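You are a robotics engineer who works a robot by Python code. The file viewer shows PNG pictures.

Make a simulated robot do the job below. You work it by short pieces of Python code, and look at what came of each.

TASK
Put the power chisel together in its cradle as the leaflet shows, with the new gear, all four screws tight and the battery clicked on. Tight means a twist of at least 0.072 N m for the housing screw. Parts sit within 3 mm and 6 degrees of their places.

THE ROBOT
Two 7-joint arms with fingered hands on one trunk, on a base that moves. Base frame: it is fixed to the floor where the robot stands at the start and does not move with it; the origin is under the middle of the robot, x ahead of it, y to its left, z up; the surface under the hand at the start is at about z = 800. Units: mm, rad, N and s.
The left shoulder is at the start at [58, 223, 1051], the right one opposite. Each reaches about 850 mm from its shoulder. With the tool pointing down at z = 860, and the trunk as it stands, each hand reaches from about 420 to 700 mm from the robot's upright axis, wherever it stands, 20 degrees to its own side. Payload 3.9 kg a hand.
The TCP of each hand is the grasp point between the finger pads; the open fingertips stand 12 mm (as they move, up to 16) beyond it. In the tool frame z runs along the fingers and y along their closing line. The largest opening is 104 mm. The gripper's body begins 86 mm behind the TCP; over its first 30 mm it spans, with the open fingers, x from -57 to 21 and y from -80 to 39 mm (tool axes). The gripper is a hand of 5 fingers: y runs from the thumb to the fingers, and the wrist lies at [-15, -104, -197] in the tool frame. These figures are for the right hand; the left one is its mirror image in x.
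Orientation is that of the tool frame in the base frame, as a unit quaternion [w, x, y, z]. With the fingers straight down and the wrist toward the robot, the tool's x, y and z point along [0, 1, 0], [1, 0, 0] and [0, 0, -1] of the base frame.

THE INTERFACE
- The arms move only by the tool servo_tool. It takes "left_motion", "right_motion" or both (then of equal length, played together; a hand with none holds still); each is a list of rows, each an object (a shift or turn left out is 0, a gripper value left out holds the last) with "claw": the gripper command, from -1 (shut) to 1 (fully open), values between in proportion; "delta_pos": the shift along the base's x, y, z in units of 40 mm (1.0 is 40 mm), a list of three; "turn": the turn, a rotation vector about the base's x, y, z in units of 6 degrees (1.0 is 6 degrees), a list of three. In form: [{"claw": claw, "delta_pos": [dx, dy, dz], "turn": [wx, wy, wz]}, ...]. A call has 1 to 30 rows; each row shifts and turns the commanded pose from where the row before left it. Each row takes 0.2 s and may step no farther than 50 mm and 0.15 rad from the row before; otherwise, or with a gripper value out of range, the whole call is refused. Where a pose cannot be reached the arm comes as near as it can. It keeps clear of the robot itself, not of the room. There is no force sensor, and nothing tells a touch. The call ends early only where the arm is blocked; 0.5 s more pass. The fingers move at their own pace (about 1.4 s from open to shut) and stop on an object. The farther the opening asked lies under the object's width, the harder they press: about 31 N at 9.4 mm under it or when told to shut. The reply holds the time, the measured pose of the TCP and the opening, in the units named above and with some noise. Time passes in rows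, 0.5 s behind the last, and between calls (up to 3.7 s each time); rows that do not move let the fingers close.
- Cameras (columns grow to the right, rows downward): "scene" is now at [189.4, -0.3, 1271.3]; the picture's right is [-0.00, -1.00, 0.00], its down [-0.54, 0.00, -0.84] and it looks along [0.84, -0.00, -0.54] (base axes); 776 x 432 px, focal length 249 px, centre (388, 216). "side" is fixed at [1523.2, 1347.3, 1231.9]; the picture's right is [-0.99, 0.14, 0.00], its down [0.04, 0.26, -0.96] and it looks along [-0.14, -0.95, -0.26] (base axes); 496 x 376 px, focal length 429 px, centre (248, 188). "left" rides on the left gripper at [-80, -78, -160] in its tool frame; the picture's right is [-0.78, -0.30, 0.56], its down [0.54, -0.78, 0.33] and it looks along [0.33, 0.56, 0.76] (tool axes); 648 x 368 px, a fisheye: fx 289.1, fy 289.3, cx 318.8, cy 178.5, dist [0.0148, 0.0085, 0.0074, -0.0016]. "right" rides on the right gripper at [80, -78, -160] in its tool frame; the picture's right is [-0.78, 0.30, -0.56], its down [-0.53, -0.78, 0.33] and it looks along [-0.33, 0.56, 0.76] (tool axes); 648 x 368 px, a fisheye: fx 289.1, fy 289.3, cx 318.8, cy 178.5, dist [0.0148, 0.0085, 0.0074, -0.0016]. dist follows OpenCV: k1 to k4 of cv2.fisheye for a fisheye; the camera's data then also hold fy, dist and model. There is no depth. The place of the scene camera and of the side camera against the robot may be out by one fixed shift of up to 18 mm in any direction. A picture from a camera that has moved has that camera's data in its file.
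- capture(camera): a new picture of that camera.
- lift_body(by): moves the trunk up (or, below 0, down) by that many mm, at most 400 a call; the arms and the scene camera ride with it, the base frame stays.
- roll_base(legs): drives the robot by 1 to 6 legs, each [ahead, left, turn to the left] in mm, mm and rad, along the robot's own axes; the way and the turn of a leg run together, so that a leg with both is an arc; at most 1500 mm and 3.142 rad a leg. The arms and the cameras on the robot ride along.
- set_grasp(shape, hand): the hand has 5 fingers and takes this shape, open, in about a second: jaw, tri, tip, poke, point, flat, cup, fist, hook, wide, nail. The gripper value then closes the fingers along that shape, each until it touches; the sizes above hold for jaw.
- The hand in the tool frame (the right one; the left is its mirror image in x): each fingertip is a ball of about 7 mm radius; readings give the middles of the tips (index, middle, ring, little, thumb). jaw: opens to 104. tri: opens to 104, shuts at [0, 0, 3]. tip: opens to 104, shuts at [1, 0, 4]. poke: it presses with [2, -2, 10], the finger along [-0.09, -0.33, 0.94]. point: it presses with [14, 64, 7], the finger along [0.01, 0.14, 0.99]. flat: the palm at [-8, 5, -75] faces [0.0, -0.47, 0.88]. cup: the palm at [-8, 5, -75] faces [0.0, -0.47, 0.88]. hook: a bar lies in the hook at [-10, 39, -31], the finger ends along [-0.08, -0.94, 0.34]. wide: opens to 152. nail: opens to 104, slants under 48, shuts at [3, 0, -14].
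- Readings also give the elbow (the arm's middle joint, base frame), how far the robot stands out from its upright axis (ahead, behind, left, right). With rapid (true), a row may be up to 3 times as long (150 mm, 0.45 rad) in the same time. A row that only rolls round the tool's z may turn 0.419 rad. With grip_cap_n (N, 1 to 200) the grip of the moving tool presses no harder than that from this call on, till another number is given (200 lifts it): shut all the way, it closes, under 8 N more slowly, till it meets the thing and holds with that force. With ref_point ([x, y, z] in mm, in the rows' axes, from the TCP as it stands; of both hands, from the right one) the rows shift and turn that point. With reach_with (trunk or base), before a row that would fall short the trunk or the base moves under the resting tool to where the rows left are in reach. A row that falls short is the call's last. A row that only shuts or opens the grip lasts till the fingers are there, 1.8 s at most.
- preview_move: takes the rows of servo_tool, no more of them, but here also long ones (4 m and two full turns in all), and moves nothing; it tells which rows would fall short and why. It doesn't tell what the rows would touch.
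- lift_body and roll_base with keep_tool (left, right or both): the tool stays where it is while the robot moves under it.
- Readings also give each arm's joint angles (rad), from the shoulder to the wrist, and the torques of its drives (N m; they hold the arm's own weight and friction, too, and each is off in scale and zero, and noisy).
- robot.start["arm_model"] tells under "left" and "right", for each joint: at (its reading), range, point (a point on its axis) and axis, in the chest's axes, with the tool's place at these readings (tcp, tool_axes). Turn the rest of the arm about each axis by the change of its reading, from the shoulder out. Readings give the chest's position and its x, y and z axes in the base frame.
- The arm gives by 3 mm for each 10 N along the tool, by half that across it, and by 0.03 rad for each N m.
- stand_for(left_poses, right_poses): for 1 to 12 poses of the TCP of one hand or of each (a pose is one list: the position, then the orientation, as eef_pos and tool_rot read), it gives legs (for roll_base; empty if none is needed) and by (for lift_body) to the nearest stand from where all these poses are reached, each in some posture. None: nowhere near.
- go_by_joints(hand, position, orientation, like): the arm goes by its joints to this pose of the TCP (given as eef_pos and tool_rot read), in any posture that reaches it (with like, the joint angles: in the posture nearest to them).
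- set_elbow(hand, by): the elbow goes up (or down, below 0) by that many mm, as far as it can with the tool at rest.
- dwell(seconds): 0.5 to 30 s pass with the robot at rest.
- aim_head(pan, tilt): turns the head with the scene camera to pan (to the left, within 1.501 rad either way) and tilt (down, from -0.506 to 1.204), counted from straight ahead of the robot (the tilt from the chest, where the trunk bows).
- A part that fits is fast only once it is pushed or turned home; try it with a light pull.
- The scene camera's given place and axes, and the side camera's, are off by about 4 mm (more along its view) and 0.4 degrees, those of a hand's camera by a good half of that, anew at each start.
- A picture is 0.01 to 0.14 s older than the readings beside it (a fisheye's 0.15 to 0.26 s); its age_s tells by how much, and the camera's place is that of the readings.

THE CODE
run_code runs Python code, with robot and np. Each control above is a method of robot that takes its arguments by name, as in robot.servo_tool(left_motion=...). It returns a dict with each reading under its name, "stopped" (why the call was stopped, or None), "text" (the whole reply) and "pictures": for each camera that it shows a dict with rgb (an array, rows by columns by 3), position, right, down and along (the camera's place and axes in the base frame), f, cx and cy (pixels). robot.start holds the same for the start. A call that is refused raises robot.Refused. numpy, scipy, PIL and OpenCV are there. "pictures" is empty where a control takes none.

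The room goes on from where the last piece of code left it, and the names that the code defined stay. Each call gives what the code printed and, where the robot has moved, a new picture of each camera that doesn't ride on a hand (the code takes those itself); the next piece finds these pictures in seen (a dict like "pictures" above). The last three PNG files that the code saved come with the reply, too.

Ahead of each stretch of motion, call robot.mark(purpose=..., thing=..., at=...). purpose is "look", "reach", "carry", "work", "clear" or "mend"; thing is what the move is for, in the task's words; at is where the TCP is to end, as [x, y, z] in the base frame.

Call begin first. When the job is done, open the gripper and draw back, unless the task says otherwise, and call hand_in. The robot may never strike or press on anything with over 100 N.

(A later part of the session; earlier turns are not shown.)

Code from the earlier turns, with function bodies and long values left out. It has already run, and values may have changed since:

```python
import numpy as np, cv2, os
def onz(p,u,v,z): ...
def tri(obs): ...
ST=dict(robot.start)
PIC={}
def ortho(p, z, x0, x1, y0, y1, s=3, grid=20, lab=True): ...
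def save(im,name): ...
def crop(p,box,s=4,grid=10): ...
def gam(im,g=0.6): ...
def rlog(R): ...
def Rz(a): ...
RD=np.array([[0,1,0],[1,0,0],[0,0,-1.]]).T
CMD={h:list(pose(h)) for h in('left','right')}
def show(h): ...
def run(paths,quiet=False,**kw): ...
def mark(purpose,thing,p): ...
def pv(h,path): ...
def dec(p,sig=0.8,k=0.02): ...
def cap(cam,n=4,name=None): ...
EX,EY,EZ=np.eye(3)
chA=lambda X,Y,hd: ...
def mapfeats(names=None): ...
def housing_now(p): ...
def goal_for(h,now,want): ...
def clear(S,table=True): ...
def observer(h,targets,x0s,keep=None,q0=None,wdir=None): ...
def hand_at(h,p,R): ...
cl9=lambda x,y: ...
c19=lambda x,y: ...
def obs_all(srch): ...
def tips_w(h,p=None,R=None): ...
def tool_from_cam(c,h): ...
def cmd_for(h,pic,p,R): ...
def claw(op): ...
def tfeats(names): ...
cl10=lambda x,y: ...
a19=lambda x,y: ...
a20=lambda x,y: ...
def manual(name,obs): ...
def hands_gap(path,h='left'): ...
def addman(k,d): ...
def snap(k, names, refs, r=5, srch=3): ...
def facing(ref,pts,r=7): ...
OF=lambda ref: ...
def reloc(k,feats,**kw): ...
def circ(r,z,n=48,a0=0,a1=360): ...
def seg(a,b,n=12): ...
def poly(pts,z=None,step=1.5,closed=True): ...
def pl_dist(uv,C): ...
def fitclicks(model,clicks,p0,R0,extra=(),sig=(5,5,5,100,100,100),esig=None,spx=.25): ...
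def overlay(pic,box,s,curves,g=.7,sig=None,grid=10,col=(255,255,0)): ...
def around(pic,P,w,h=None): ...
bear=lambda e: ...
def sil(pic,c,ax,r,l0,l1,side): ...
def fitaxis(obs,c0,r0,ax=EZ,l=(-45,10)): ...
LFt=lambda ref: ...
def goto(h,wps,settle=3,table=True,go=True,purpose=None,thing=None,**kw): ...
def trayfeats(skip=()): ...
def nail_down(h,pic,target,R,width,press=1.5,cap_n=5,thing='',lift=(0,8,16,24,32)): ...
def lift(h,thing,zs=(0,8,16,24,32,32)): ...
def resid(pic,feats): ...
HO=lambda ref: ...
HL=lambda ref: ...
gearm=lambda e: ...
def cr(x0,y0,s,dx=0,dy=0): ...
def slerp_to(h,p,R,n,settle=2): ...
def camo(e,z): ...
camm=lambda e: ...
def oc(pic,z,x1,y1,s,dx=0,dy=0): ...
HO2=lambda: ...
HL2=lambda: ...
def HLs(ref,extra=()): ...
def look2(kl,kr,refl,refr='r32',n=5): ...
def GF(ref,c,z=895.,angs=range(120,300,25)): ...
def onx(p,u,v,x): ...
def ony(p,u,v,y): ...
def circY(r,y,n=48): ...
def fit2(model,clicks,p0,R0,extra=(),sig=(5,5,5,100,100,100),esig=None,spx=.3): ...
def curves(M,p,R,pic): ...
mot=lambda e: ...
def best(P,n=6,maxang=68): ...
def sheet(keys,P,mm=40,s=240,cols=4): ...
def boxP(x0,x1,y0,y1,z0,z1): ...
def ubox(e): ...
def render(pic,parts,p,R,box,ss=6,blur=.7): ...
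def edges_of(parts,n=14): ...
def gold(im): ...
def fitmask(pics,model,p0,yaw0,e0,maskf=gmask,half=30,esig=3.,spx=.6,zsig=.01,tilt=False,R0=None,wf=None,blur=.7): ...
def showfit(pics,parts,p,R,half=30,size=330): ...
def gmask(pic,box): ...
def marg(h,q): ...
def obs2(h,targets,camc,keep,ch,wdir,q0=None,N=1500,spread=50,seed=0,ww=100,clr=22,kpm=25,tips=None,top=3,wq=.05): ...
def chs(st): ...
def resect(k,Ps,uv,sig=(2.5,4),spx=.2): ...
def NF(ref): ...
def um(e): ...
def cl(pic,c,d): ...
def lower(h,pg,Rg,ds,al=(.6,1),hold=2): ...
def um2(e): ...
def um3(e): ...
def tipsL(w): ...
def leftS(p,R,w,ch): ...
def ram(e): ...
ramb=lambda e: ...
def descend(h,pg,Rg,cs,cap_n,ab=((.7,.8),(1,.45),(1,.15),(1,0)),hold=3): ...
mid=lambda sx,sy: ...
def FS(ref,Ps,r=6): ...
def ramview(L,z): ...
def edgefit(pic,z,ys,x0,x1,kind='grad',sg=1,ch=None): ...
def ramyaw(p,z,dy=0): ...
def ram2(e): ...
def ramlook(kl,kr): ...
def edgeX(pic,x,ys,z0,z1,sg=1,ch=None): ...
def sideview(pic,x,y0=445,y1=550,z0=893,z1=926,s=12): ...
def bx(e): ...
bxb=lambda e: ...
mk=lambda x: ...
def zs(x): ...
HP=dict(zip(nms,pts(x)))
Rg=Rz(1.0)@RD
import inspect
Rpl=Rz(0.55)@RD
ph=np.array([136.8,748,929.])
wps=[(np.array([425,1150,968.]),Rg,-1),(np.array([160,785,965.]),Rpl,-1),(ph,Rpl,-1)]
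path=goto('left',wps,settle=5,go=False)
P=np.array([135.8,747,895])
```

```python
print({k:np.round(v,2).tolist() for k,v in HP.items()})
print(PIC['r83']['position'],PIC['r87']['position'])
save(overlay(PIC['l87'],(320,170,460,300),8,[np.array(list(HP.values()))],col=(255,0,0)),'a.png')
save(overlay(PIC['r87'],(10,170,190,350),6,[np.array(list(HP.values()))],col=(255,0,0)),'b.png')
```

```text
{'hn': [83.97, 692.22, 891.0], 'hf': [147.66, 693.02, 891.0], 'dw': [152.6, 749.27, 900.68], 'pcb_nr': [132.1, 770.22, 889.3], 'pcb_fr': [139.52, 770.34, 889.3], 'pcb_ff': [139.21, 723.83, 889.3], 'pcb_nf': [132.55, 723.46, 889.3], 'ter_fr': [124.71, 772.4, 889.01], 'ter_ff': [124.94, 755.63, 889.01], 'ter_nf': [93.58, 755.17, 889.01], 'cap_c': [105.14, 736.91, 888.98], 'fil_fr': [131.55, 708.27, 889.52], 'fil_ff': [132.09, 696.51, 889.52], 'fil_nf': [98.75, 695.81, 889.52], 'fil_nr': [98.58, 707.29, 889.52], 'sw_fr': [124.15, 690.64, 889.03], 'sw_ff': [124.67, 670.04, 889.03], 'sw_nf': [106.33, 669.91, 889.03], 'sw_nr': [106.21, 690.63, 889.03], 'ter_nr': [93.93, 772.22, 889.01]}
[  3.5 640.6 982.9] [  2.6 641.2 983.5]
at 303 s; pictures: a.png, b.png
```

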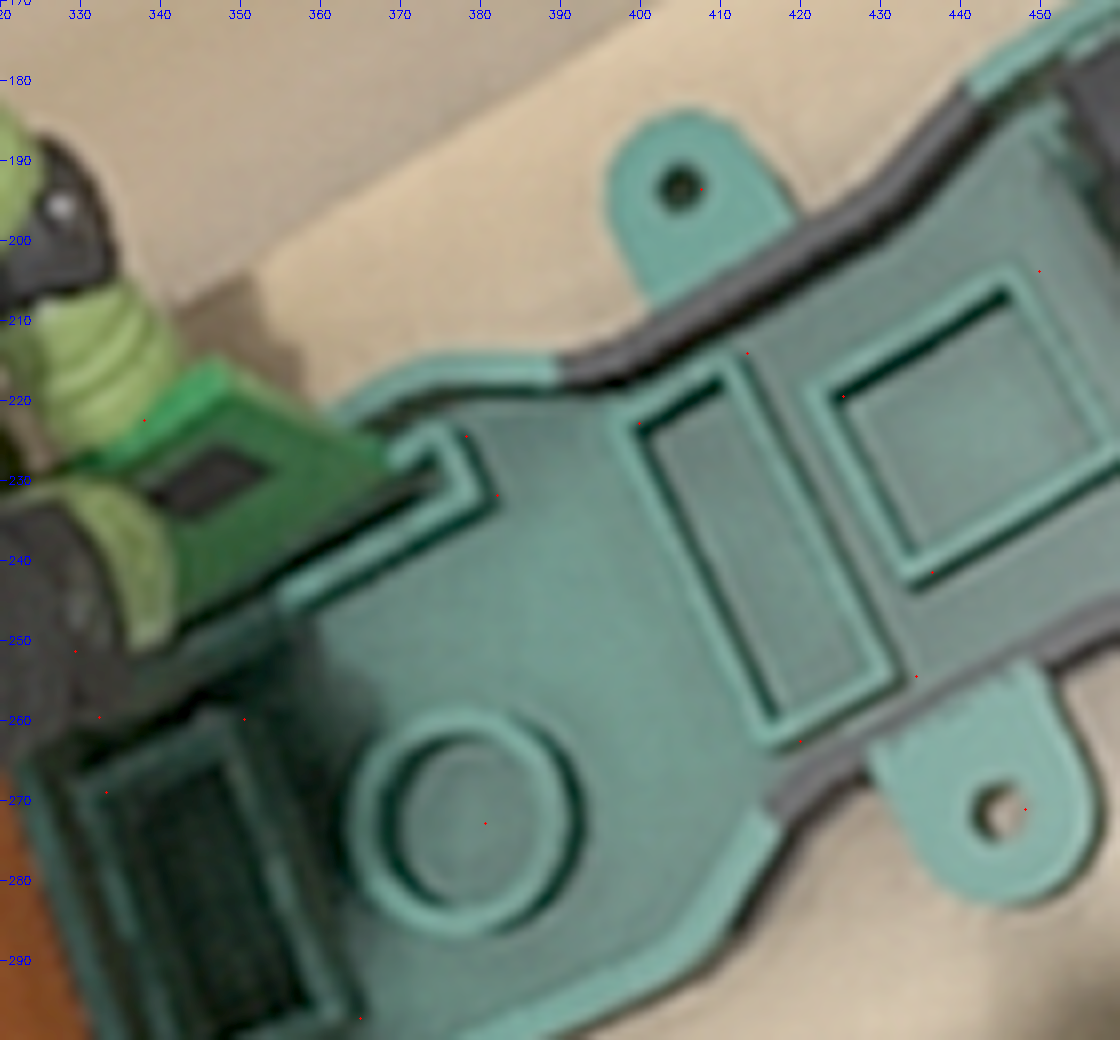

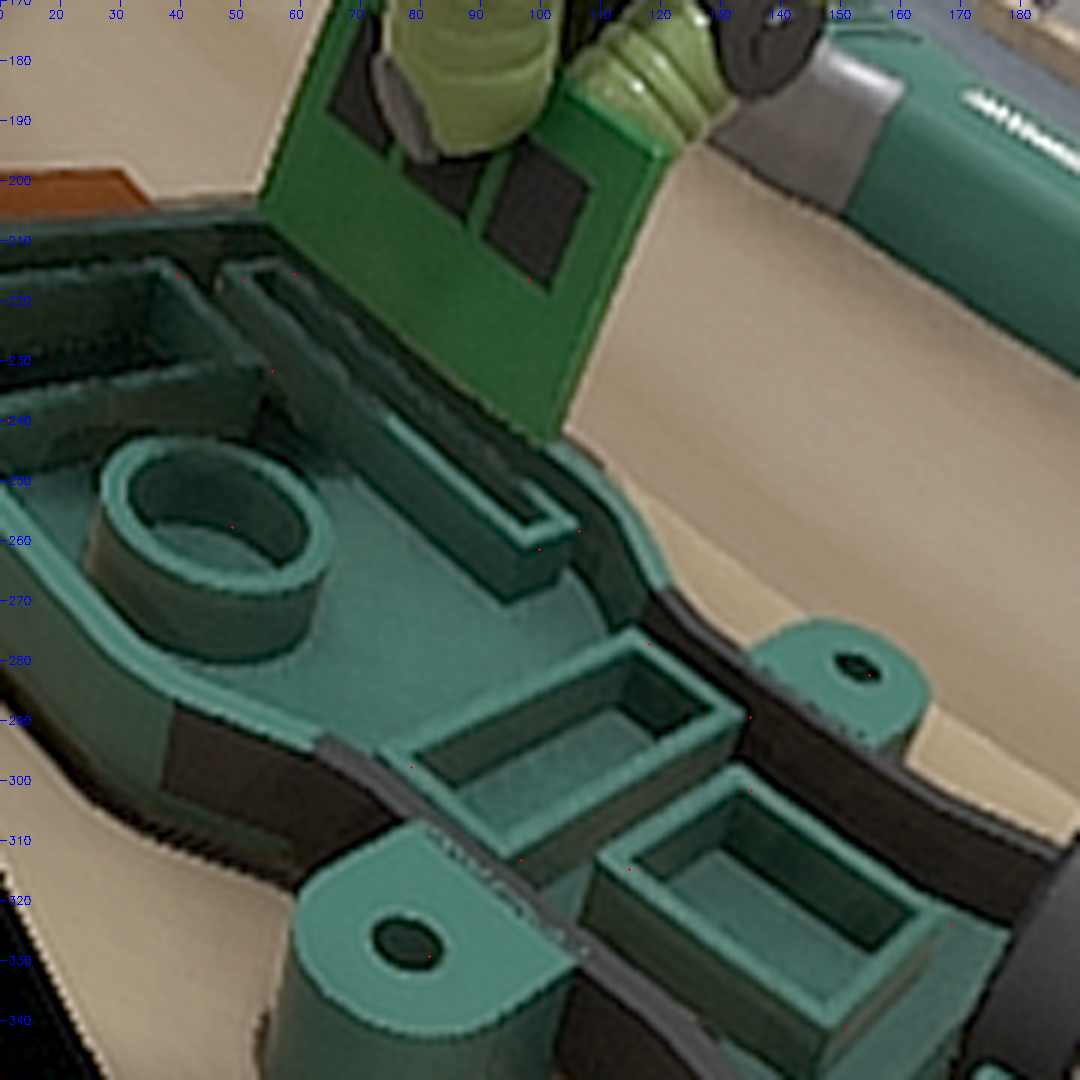

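```python
RF=lambda ref:FS(ref,[HP[k] for k in('hn','hf','cap_c','fil_fr','fil_ff','fil_nf','sw_fr','sw_ff','sw_nf','sw_nr','pcb_nf','ter_ff','ter_fr','ter_nf')]+[[96,737,889],[113,728,889]],6)
reloc('r87',RF('r83'),sig=(1.5,3))
c=cr(320,170,8)
resect('l87',[HP[k] for k in('hn','hf','cap_c','fil_ff','fil_nf','sw_ff','sw_fr','sw_nr','pcb_ff','pcb_nf')],c([(998,812),(680,188),(463,821),(731,348),(897,678),(1014,260),(807,389),(908,582),(445,422),(484,492)]))
save(overlay(PIC['l87'],(320,200,400,280),14,[np.array(list(HP.values()))],col=(255,0,0)),'a.png')
save(overlay(PIC['r87'],(35,170,135,280),10,[np.array(list(HP.values()))],col=(255,0,0)),'b.png')
print(tool_from_cam(PIC['l87'],'left')[0])
```

```text
localize 15 of 16 med 0.09 max 1.45 shift [ 0.7 -1.3 -0.8] mrad [-0.1 -2.6 -0.7]
resect [-0.6 -2.4 -1.   3.   1.1  3. ] [[0.3, -0.4], [0.0, -0.2], [-0.1, -0.1], [-0.7, 0.4], [-0.6, -0.4], [0.4, 1.2], [1.7, 0.7], [0.2, -1.4], [-0.0, 1.4], [-1.1, -0.0]]
[137.8 747.3 929.1]
at 303 s; pictures: a.png, b.png
```

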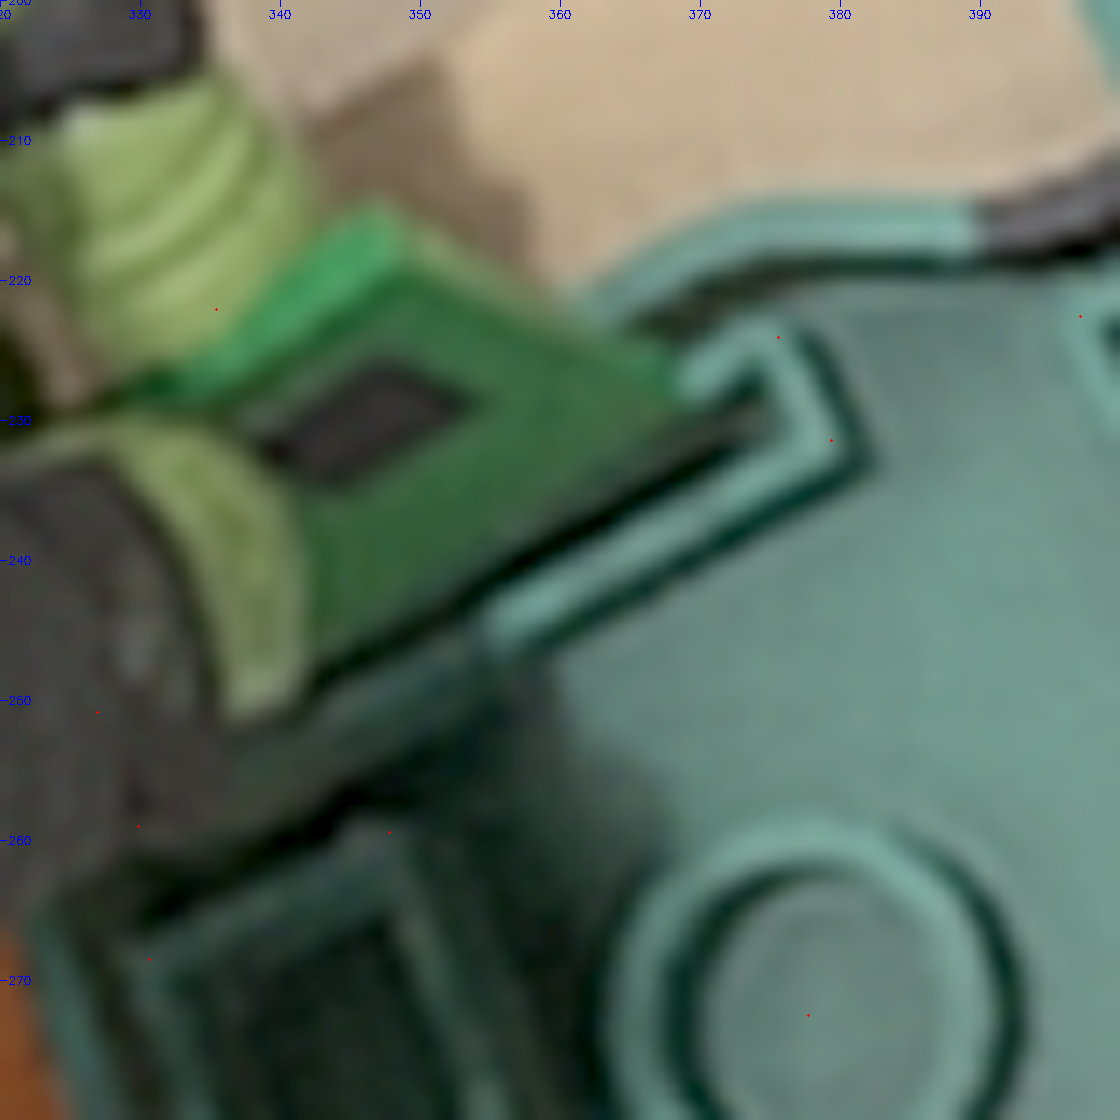

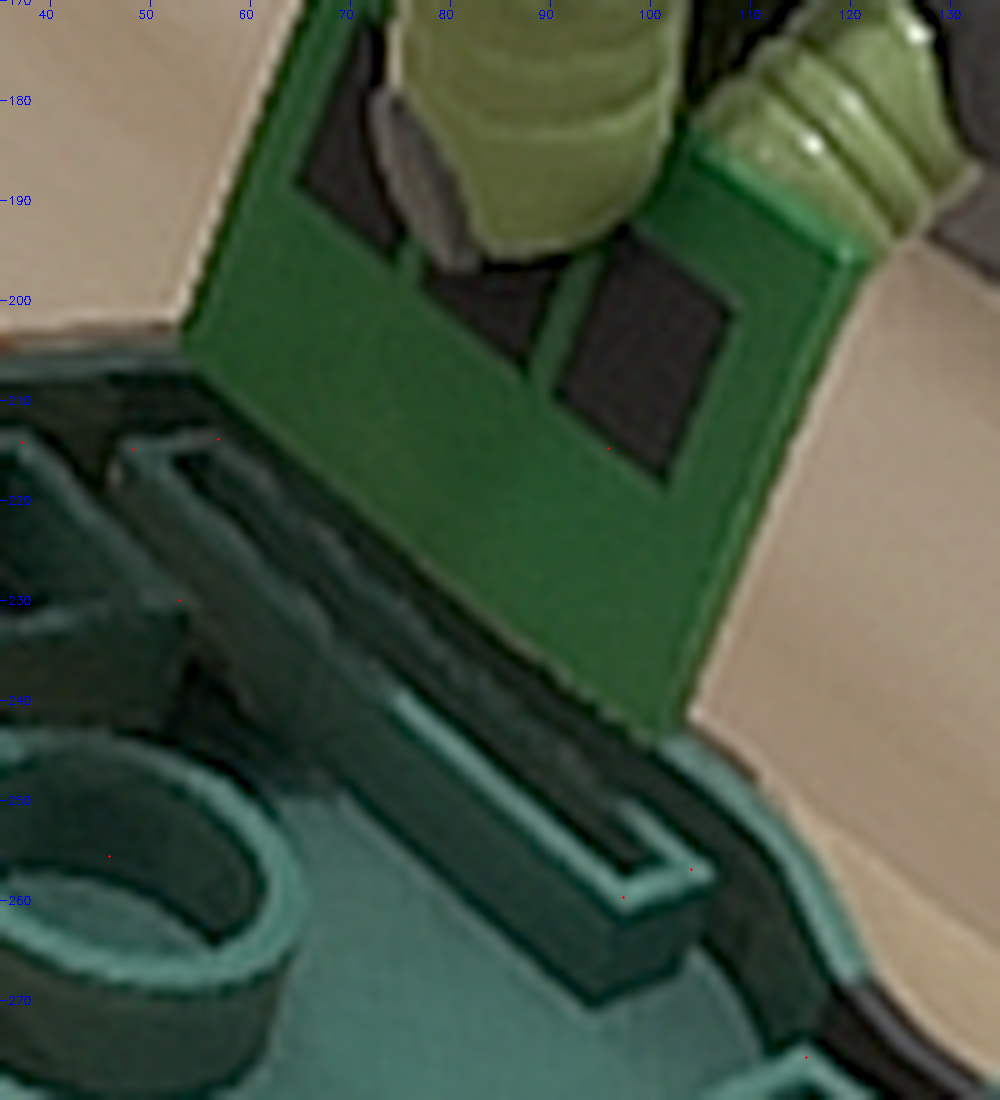

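```python
c=cr(320,170,8)
resect('l87',[HP[k] for k in('hn','hf','cap_c','fil_ff','fil_fr','fil_nf','fil_nr','sw_ff','sw_fr','sw_nr','pcb_ff','pcb_nf')],c([(998,812),(680,188),(463,821),(729,361),(621,424),(887,674),(772,738),(1011,273),(818,393),(911,571),(441,435),(472,487)]),spx=.3)
cR=cr(35,170,10); cL=cr(320,200,14)
ck=cl(PIC['r87'],cR,dict(bnr=(182,348),bnf=(650,745),tnf=(842,262),tff=(872,255)))+[(PIC['r87'],'vnr',cR([(245,165),(300,20)])),(PIC['r87'],'Bn',cR([(300,455),(500,620)])),(PIC['r87'],'vff',cR([(760,530),(822,375)])),(PIC['r87'],'Tn',cR([(700,160),(800,230)]))]
ck+=cl(PIC['l87'],cL,dict(tff=(380,200),tnf=(405,262),bnf=(690,400)))+[(PIC['l87'],'Bn',cL([(500,520),(330,635)])),(PIC['l87'],'Tf',cL([(300,265),(240,320)])),(PIC['l87'],'vff',cL([(520,280),(640,340)]))]
pp,Rp,e=fit2(bx,ck,np.array([136,747,899.]),np.eye(3),extra=(3.8,44,31),esig=(.3,.5,.7))
M=bx(e); cur=[pp+np.atleast_2d(M[k])@Rp.T for k in M if k[0] in 'tb']
save(np.hstack([overlay(PIC['l87'],(320,200,390,270),9,cur),overlay(PIC['r87'],(45,180,135,270),7,cur)]),'a.png')
```

```text
resect [-0.2 -0.3  0.8 -0.5  0.1  0.6] [[-0.1, -0.3], [-0.1, 0.1], [-0.2, -0.1], [-0.7, -1.0], [-0.6, -0.2], [0.4, 0.2], [0.3, 0.2], [0.5, -0.2], [0.1, 0.4], [-0.5, 0.1], [0.4, -0.1], [0.3, 0.7]]
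fit [136.04, 748.64, 896.56] turn [0.1 1.1 3.7] extra [3.16, 42.63, 31.19] sd [0.21, 0.19, 0.19] [0.5 0.6 0.7] rms [0.1, 0.15, 0.16, 0.23, 0.05, 0.15, 0.08, 0.2, 0.37, 0.12, 0.13, 0.19, 0.69, 0.27]
at 303 s; pictures: a.png
```

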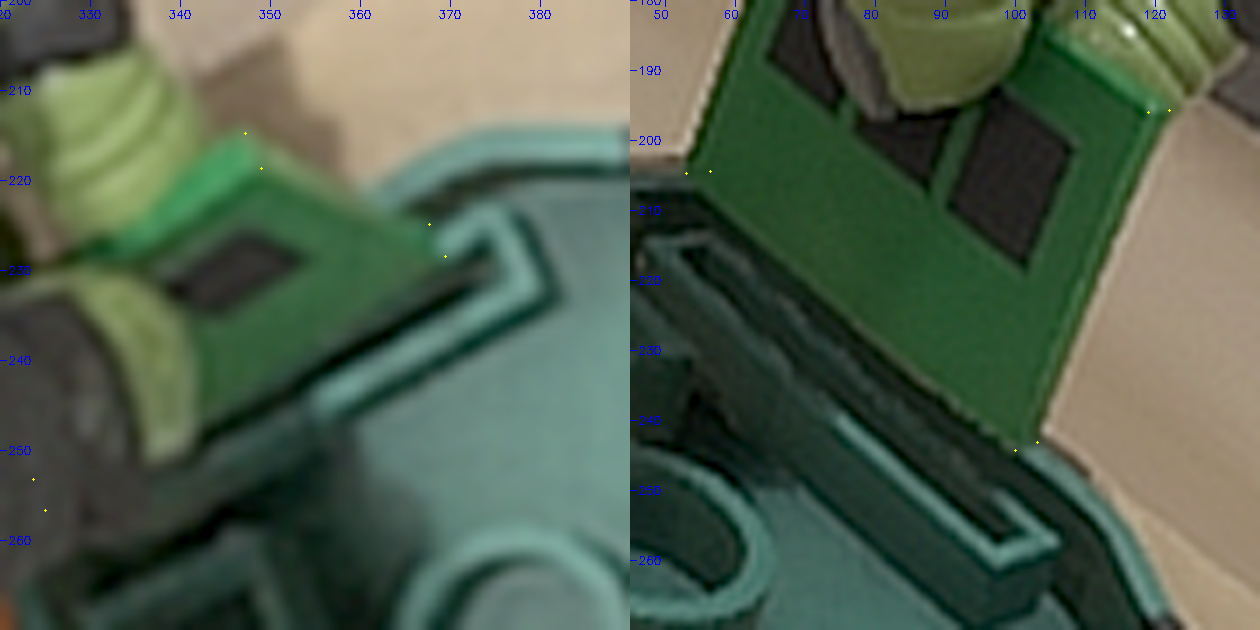

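```python
pcbE=e.copy()
g,Rg2=goal_for('left',(pp,Rp),(np.array([135.85,747.0,890.6]),Rz(.5)))
print(g,np.degrees(rlog(Rg2@RD.T)))
mark('carry','PCB',g)
run({'left':lower('left',g,Rg2,(.3,.65,.9,1),hold=2)})
cap('left',6,'l88');cap('right',6,'r88')
RFl=lambda ref:[(PIC[ref],np.array(P,float),EY,EX,6) for P in [HP[k] for k in('hn','hf','fil_fr','fil_ff','fil_nf','fil_nr','sw_fr','sw_ff','sw_nf','sw_nr','ter_nf')]+[[96,737,889],[113,730,889],[105,728,889],[146,718,891],[86,718,891]]]
reloc('r88',RF('r83'),sig=(1.5,3)); reloc('l88',RFl('l87'),sig=(1.5,3))
save(overlay(PIC['l88'],(320,200,400,280),14,[np.array(list(HP.values()))],col=(255,0,0)),'a.png')
save(overlay(PIC['r88'],(35,180,135,280),10,[np.array(list(HP.values()))],col=(255,0,0),g=.55),'b.png')
print(ST['left_fingertips'])
```

```text
[136.  746.4 923. ] [-0.1 -1.1 -2.7]
left at [136.9 746.5 923.2] rot [ 0.2 -1.  -2.5] err [0.9 0.1 0.2] [0.3, 0.11, 0.23] open 1.6 q [  92.   35. -111.  126.   53. -102.  137.] elbow [ 233.  973. 1211.] t 304.6
localize 14 of 16 med 0.1 max 0.97 shift [ 0.5 -1.5 -0.8] mrad [ 0.3 -2.5 -0.4]
localize 16 of 16 med 0.16 max 1.14 shift [-1.   0.1  0.8] mrad [-0.   1.6  1.9]
[[-8.3, 6.8, 3.3], [9.1, 6.2, 4.3], [25.4, -5.1, -66.4], [37.3, -5.3, -69.8], [1.0, -8.5, 1.9]]
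at 305 s; pictures: scene, side, a.png, b.png
```

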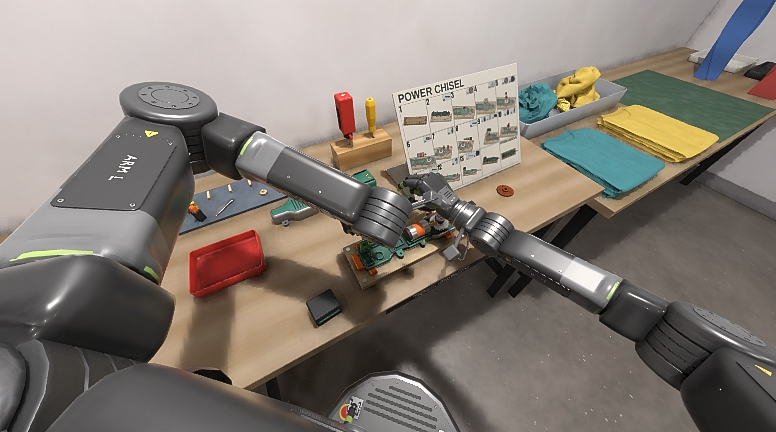

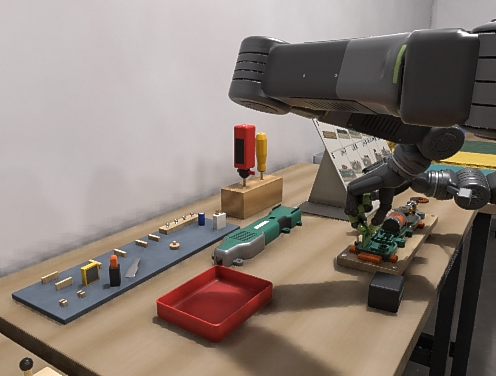

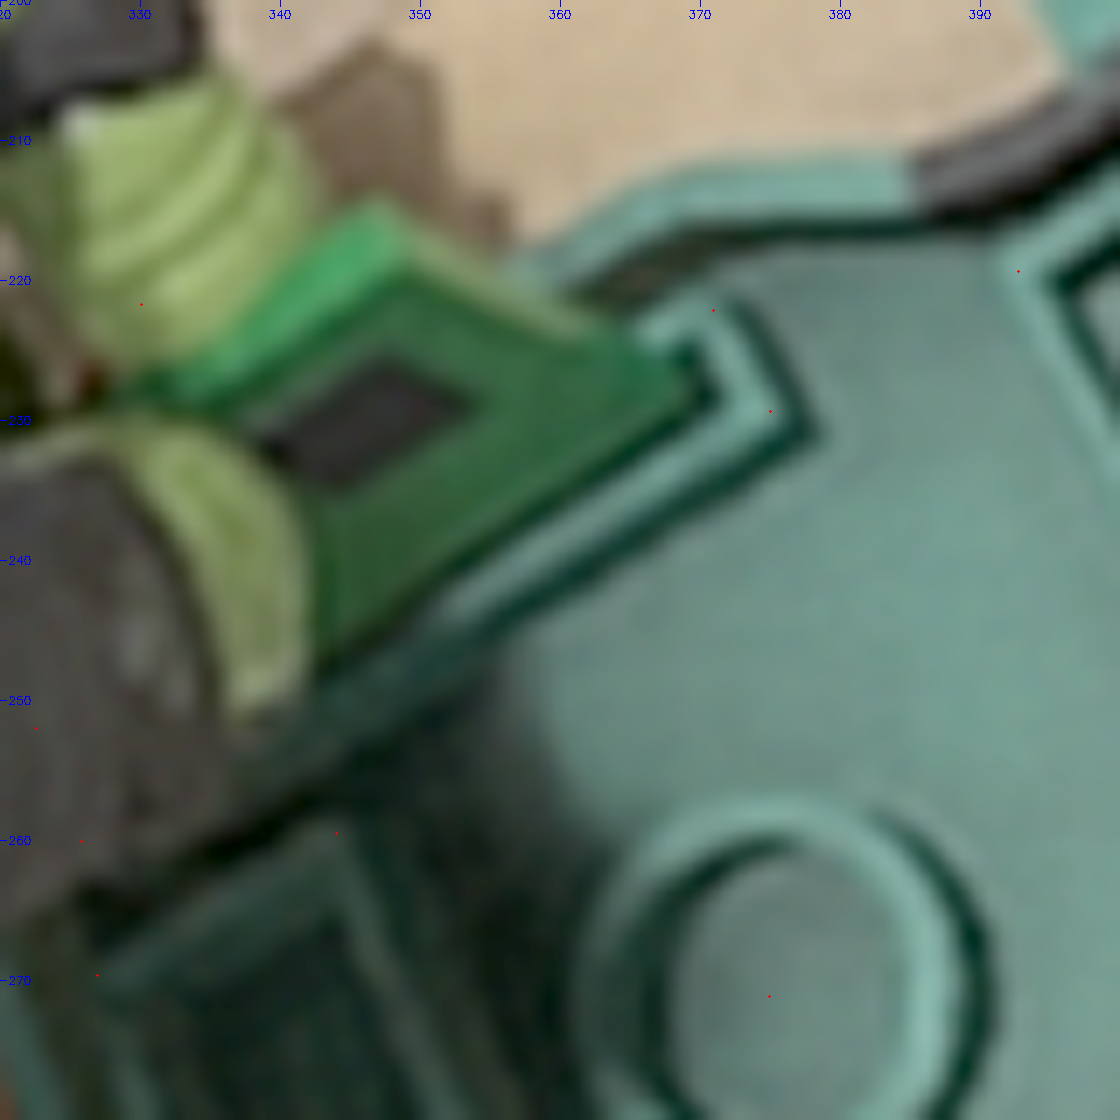

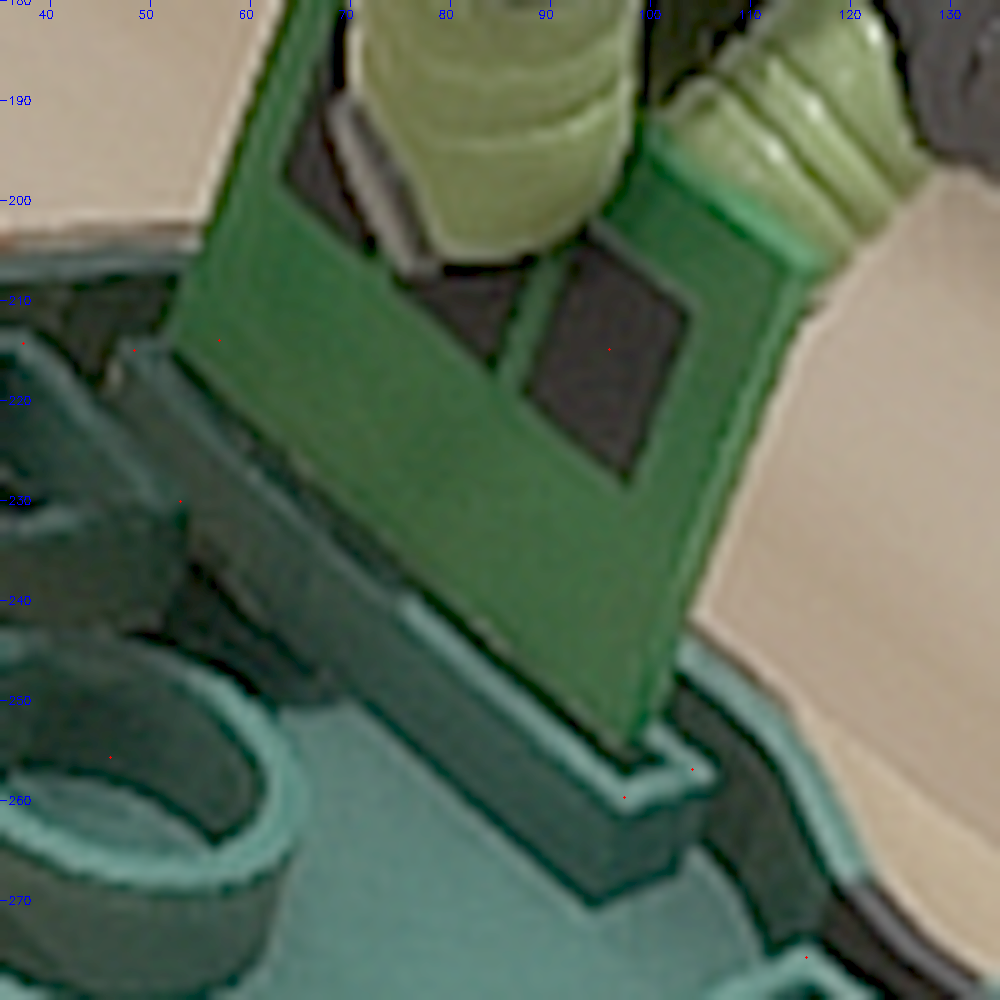

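```python
cR=cr(35,180,10); cL=cr(320,200,14)
def t2(kl,ul,kr,ur):
    r=tri([(PIC[kl],*ul),(PIC[kr],*ur)]); return r
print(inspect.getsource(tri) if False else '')
try:
    print(t2('l88',cL([(690,398)])[0],'r88',cR([(622,745)])[0]))
    print(t2('l88',cL([(724,402)])[0],'r88',cR([(622,778)])[0]))
    print(t2('l88',cL([(692,338)])[0],'r88',cR([(665,762)])[0]))
except Exception as ex: print(ex)
ck=cl(PIC['r88'],cR,dict(bnr=(165,337),bnf=(622,745),tnf=(800,275),tff=(828,268)))+[(PIC['r88'],'vnr',cR([(222,180),(285,20)])),(PIC['r88'],'Bn',cR([(300,465),(500,640)])),(PIC['r88'],'vff',cR([(725,535),(785,375)]))]
ck+=cl(PIC['l88'],cL,dict(tff=(380,200),tnf=(405,262),bnf=(690,398)))+[(PIC['l88'],'Bn',cL([(500,530),(330,645)])),(PIC['l88'],'Tf',cL([(300,265),(240,320)])),(PIC['l88'],'vff',cL([(520,280),(630,335)]))]
pp,Rp,e=fit2(bx,ck,np.array([136,747,890.]),np.eye(3),extra=pcbE,esig=(.3,.5,.7))
```

```text
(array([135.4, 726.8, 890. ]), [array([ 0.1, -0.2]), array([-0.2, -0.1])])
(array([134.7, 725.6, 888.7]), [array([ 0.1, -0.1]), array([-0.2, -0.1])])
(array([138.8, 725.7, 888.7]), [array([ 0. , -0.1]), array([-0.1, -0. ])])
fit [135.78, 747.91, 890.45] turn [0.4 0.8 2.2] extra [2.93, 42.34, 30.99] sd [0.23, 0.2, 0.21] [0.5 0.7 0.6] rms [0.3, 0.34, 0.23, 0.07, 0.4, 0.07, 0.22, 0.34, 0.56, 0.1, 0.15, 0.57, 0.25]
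at 305 s; pictures: none, as the robot has not moved
```

```python
g,Rg2=goal_for('left',(pp,Rz(1.6)),(pp+[0.1,-.8,-4],Rz(.4)))
p0,R0=CMD['left']; g0=np.r_[g[:2],p0[2]]
run({'left':[(g0,Rg2,-1),(g0,Rg2,-1),(g0-[0,0,1.5],Rg2,-1),(g0-[0,0,3],Rg2,-1),(g,Rg2,-1),(g,Rg2,-1)]})
cap('left',6,'l89');cap('right',6,'r89')
reloc('r89',RF('r83'),sig=(1.5,3)); reloc('l89',RFl('l87'),sig=(1.5,3))
save(np.hstack([overlay(PIC['l89'],(320,200,400,280),8,[]),overlay(PIC['r89'],(35,190,125,280),8,[],g=.55)[:640]]),'a.png')
print(ST['left_fingertips'])
```

```text
left at [138.5 746.  921.8] rot [ 0.2 -1.  -4.1] err [2.5 0.4 2.8] [0.32, 0.1, -0.21] open 0.6 q [  92.   35. -112.  126.   52. -100.  136.] elbow [ 230.  972. 1217.] t 305.9
localize 14 of 16 med 0.11 max 0.86 shift [ 0.6 -1.4 -0.8] mrad [-0.  -2.6 -0.8]
localize 16 of 16 med 0.19 max 1.1 shift [-1.  -0.9  0.9] mrad [-1.1  1.7  2.4]
[[-8.4, 5.4, 3.8], [8.3, 5.4, 3.8], [25.4, -5.1, -66.4], [37.3, -5.3, -69.8], [1.0, -8.1, 2.8]]
at 306 s; pictures: scene, side, a.png
```

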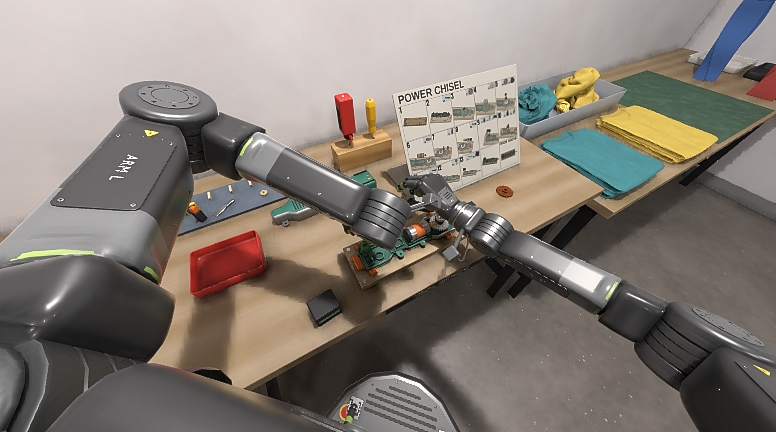

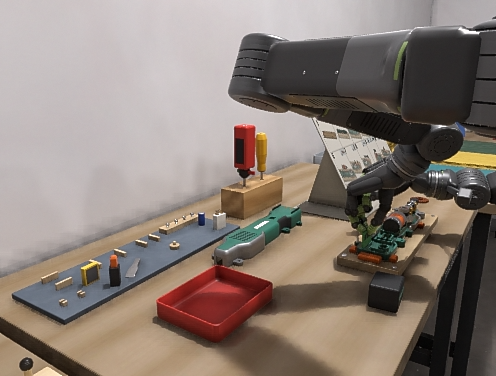

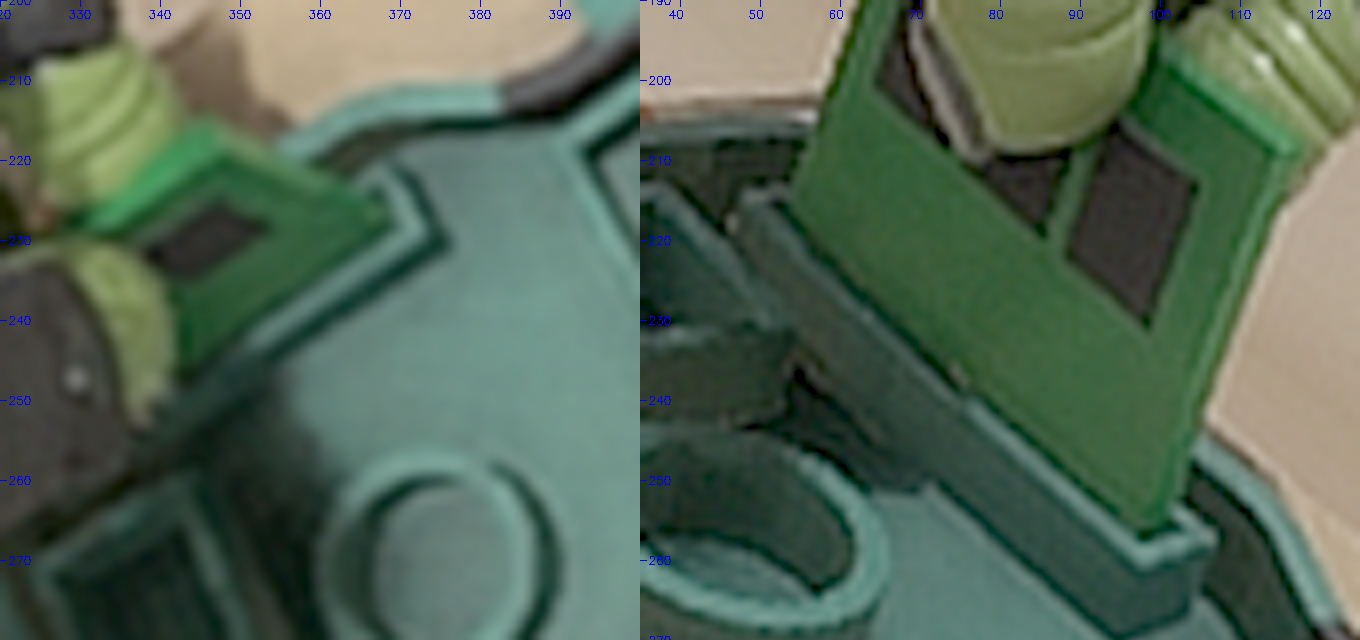

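```python
cap('right',10,'r89');reloc('r89',RF('r83'),sig=(1.5,3))
a=[overlay(PIC[k],(42,203,72,228),14,[],g=.45) for k in('r83','r88','r89')]
b=[overlay(PIC[k],(85,240,115,265),14,[],g=.55) for k in('r83','r88','r89')]
save(np.vstack([np.hstack(a),np.hstack(b)]),'a.png'); show('left')
print([tool_from_cam(PIC[k],'left')[0].round(2).tolist() for k in('l87','l88','l89')])
```

```text
localize 14 of 16 med 0.11 max 0.85 shift [ 0.6 -1.4 -0.8] mrad [ 0.  -2.6 -0.8]
left at [138.5 746.  921.8] rot [ 0.2 -1.  -4.1] err [2.5 0.4 2.8] [0.32, 0.1, -0.21] open 0.6 q [  92.   35. -112.  126.   52. -100.  136.] elbow [ 230.  972. 1217.] t 305.9
[[137.53, 746.96, 929.88], [137.19, 746.39, 923.69], [137.07, 745.31, 922.33]]
at 306 s; pictures: a.png
```

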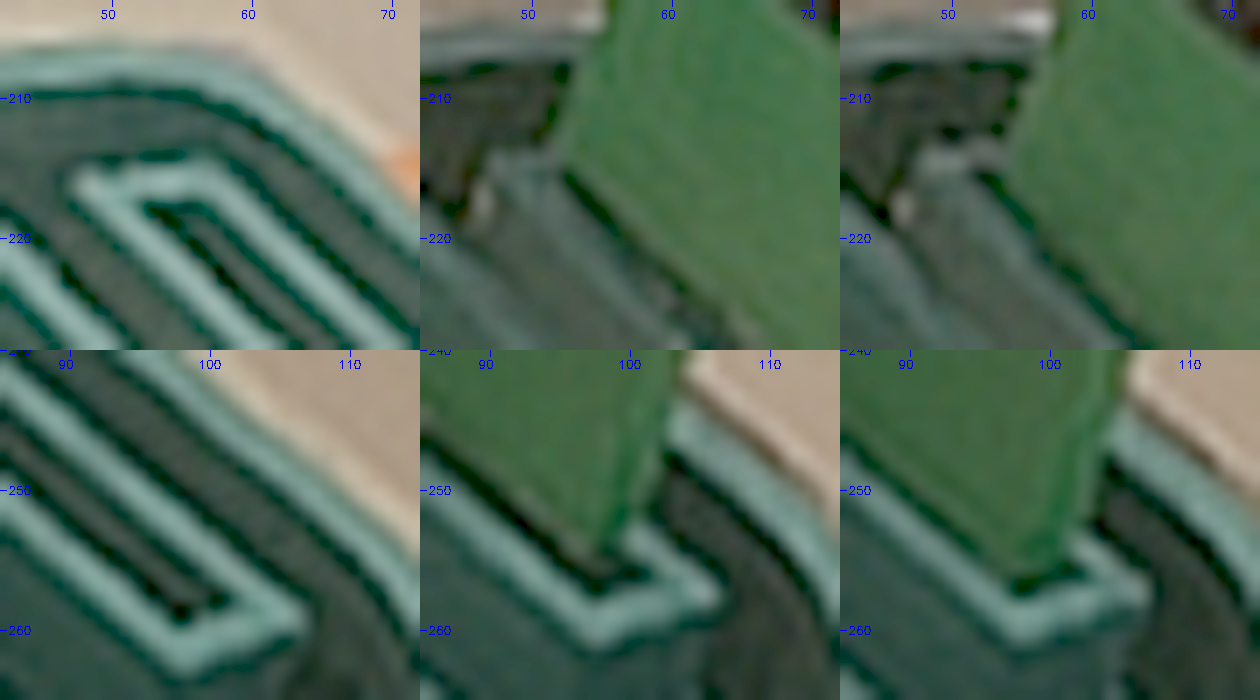

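```python
for nm,k,uv in (('rear pcb','r89',(53.8,215.3)),('rear in','r89',(51.6,215.5)),('front pcb','r89',(98.5,256.4)),('front in','r89',(97.8,257.5)),('r83 rear near','r83',(51.8,217.4)),('r83 rear far','r83',(56.3,217.2)),('r83 front near','r83',(98,259.4)),('r83 front far','r83',(102,257.8))):
    print(nm,onz(PIC[k],*uv,889).round(2).tolist())
def oo(k,g=.5): 
    return gam(ortho(dec(PIC[k],.8 if k[0]=='r' else 1.),889,126,146,718,776,s=22,grid=5),g)
save(np.vstack([oo('r83'),oo('r89'),oo('l89')]),'a.png')
```

```text
rear pcb [135.99, 769.67, 889.0]
rear in [134.12, 769.7, 889.0]
front pcb [135.81, 725.89, 889.0]
front in [134.49, 725.26, 889.0]
r83 rear near [134.34, 769.48, 889.0]
r83 rear far [138.0, 769.19, 889.0]
r83 front near [134.8, 725.29, 889.0]
r83 front far [138.7, 725.5, 889.0]
at 306 s; pictures: a.png
```

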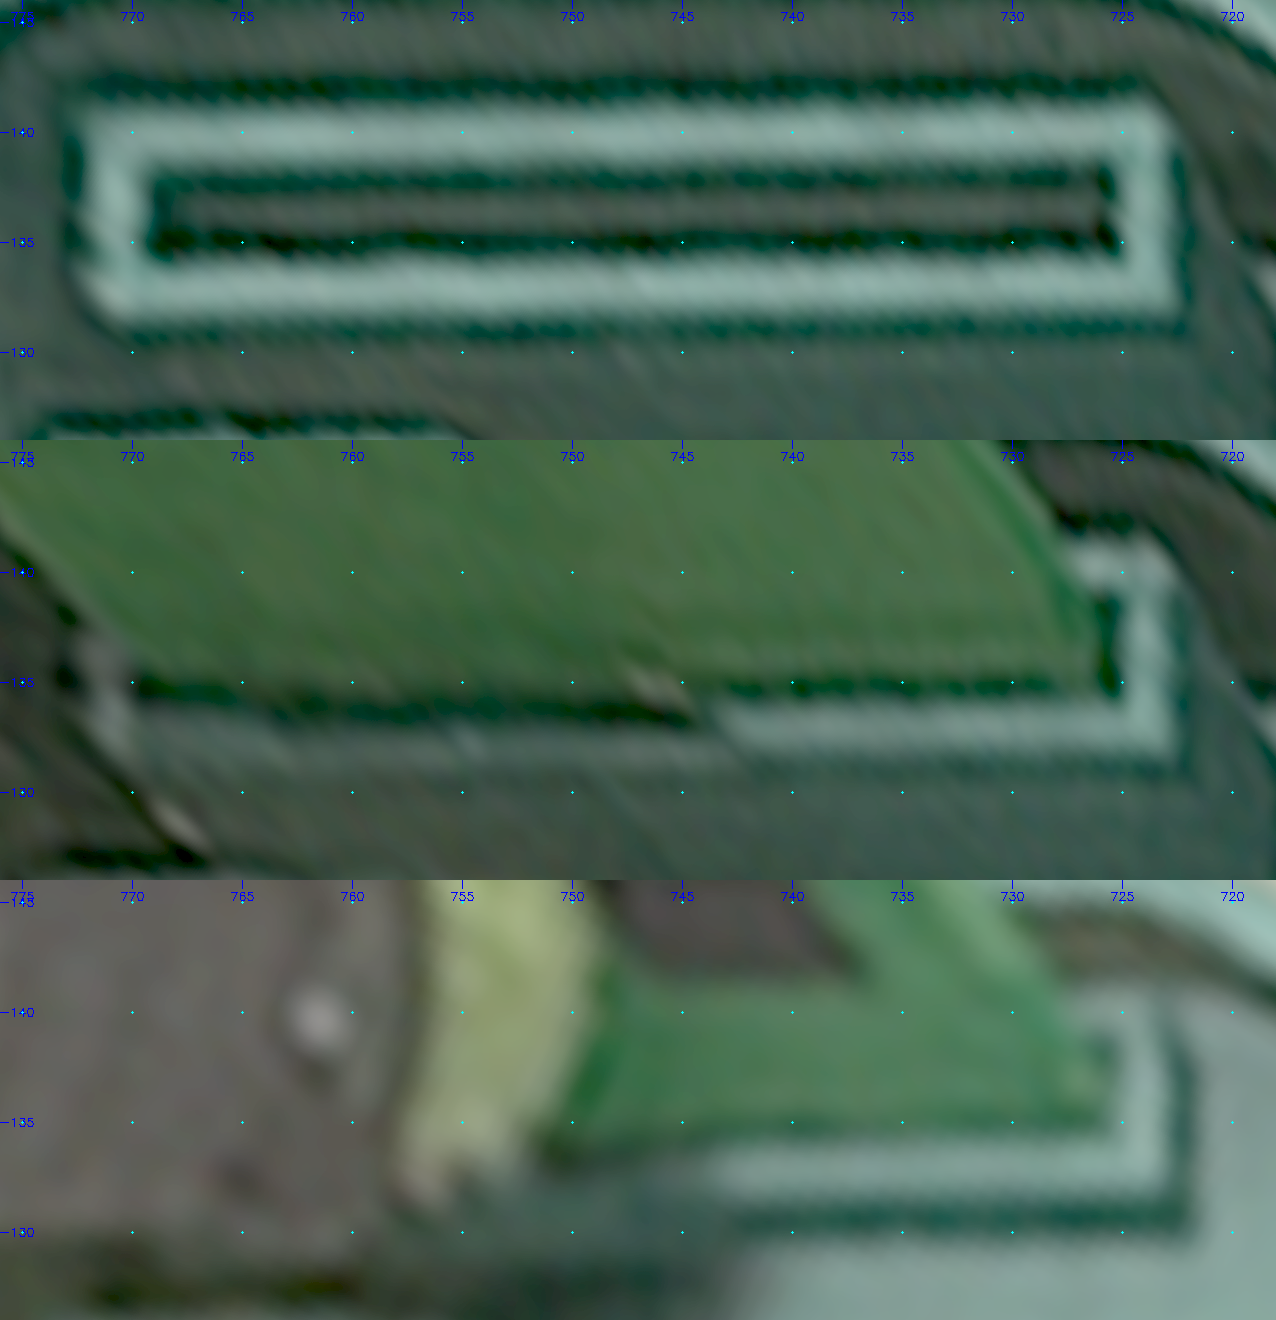

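```python
p0,R0=CMD['left']
g=p0+[-.4,-.8,0]
run({'left':[(p0+[0,0,2.5],R0,-1),(p0+[0,0,4.5],R0,-1),(g+[0,0,4.5],R0,-1),(g+[0,0,4.5],R0,-1),(g+[0,0,3],R0,-1),(g+[0,0,1.5],R0,-1),(g,R0,-1),(g,R0,-1)]})
cap('left',6,'l90');cap('right',8,'r90')
reloc('r90',RF('r83'),sig=(1.5,3)); reloc('l90',RFl('l87'),sig=(1.5,3))
print(tool_from_cam(PIC['l90'],'left')[0].round(2).tolist())
save(np.vstack([oo('r90'),oo('l90')]),'a.png')
save(np.hstack([overlay(PIC['l90'],(320,200,400,280),8,[]),overlay(PIC['r90'],(35,190,125,280),8,[],g=.55)[:640]]),'b.png')
print(ST['left_fingertips'])
```

```text
left at [136.8 745.3 923.1] rot [ 0.2 -1.  -4.1] err [1.2 0.5 4.1] [0.32, 0.1, -0.21] open 0.7 q [  92.   35. -112.  126.   52. -100.  136.] elbow [ 232.  972. 1212.] t 307.6
localize 14 of 16 med 0.1 max 0.96 shift [ 0.8 -1.6 -0.7] mrad [ 0.5 -2.4 -0.1]
localize 16 of 16 med 0.17 max 1.15 shift [-0.9 -0.3  0.9] mrad [-0.4  1.6  2.1]
[136.8, 744.95, 922.61]
[[-8.4, 5.4, 3.8], [8.3, 5.4, 3.8], [25.4, -5.1, -66.4], [37.3, -5.3, -69.8], [0.9, -8.6, 1.3]]
at 308 s; pictures: scene, side, a.png, b.png
```

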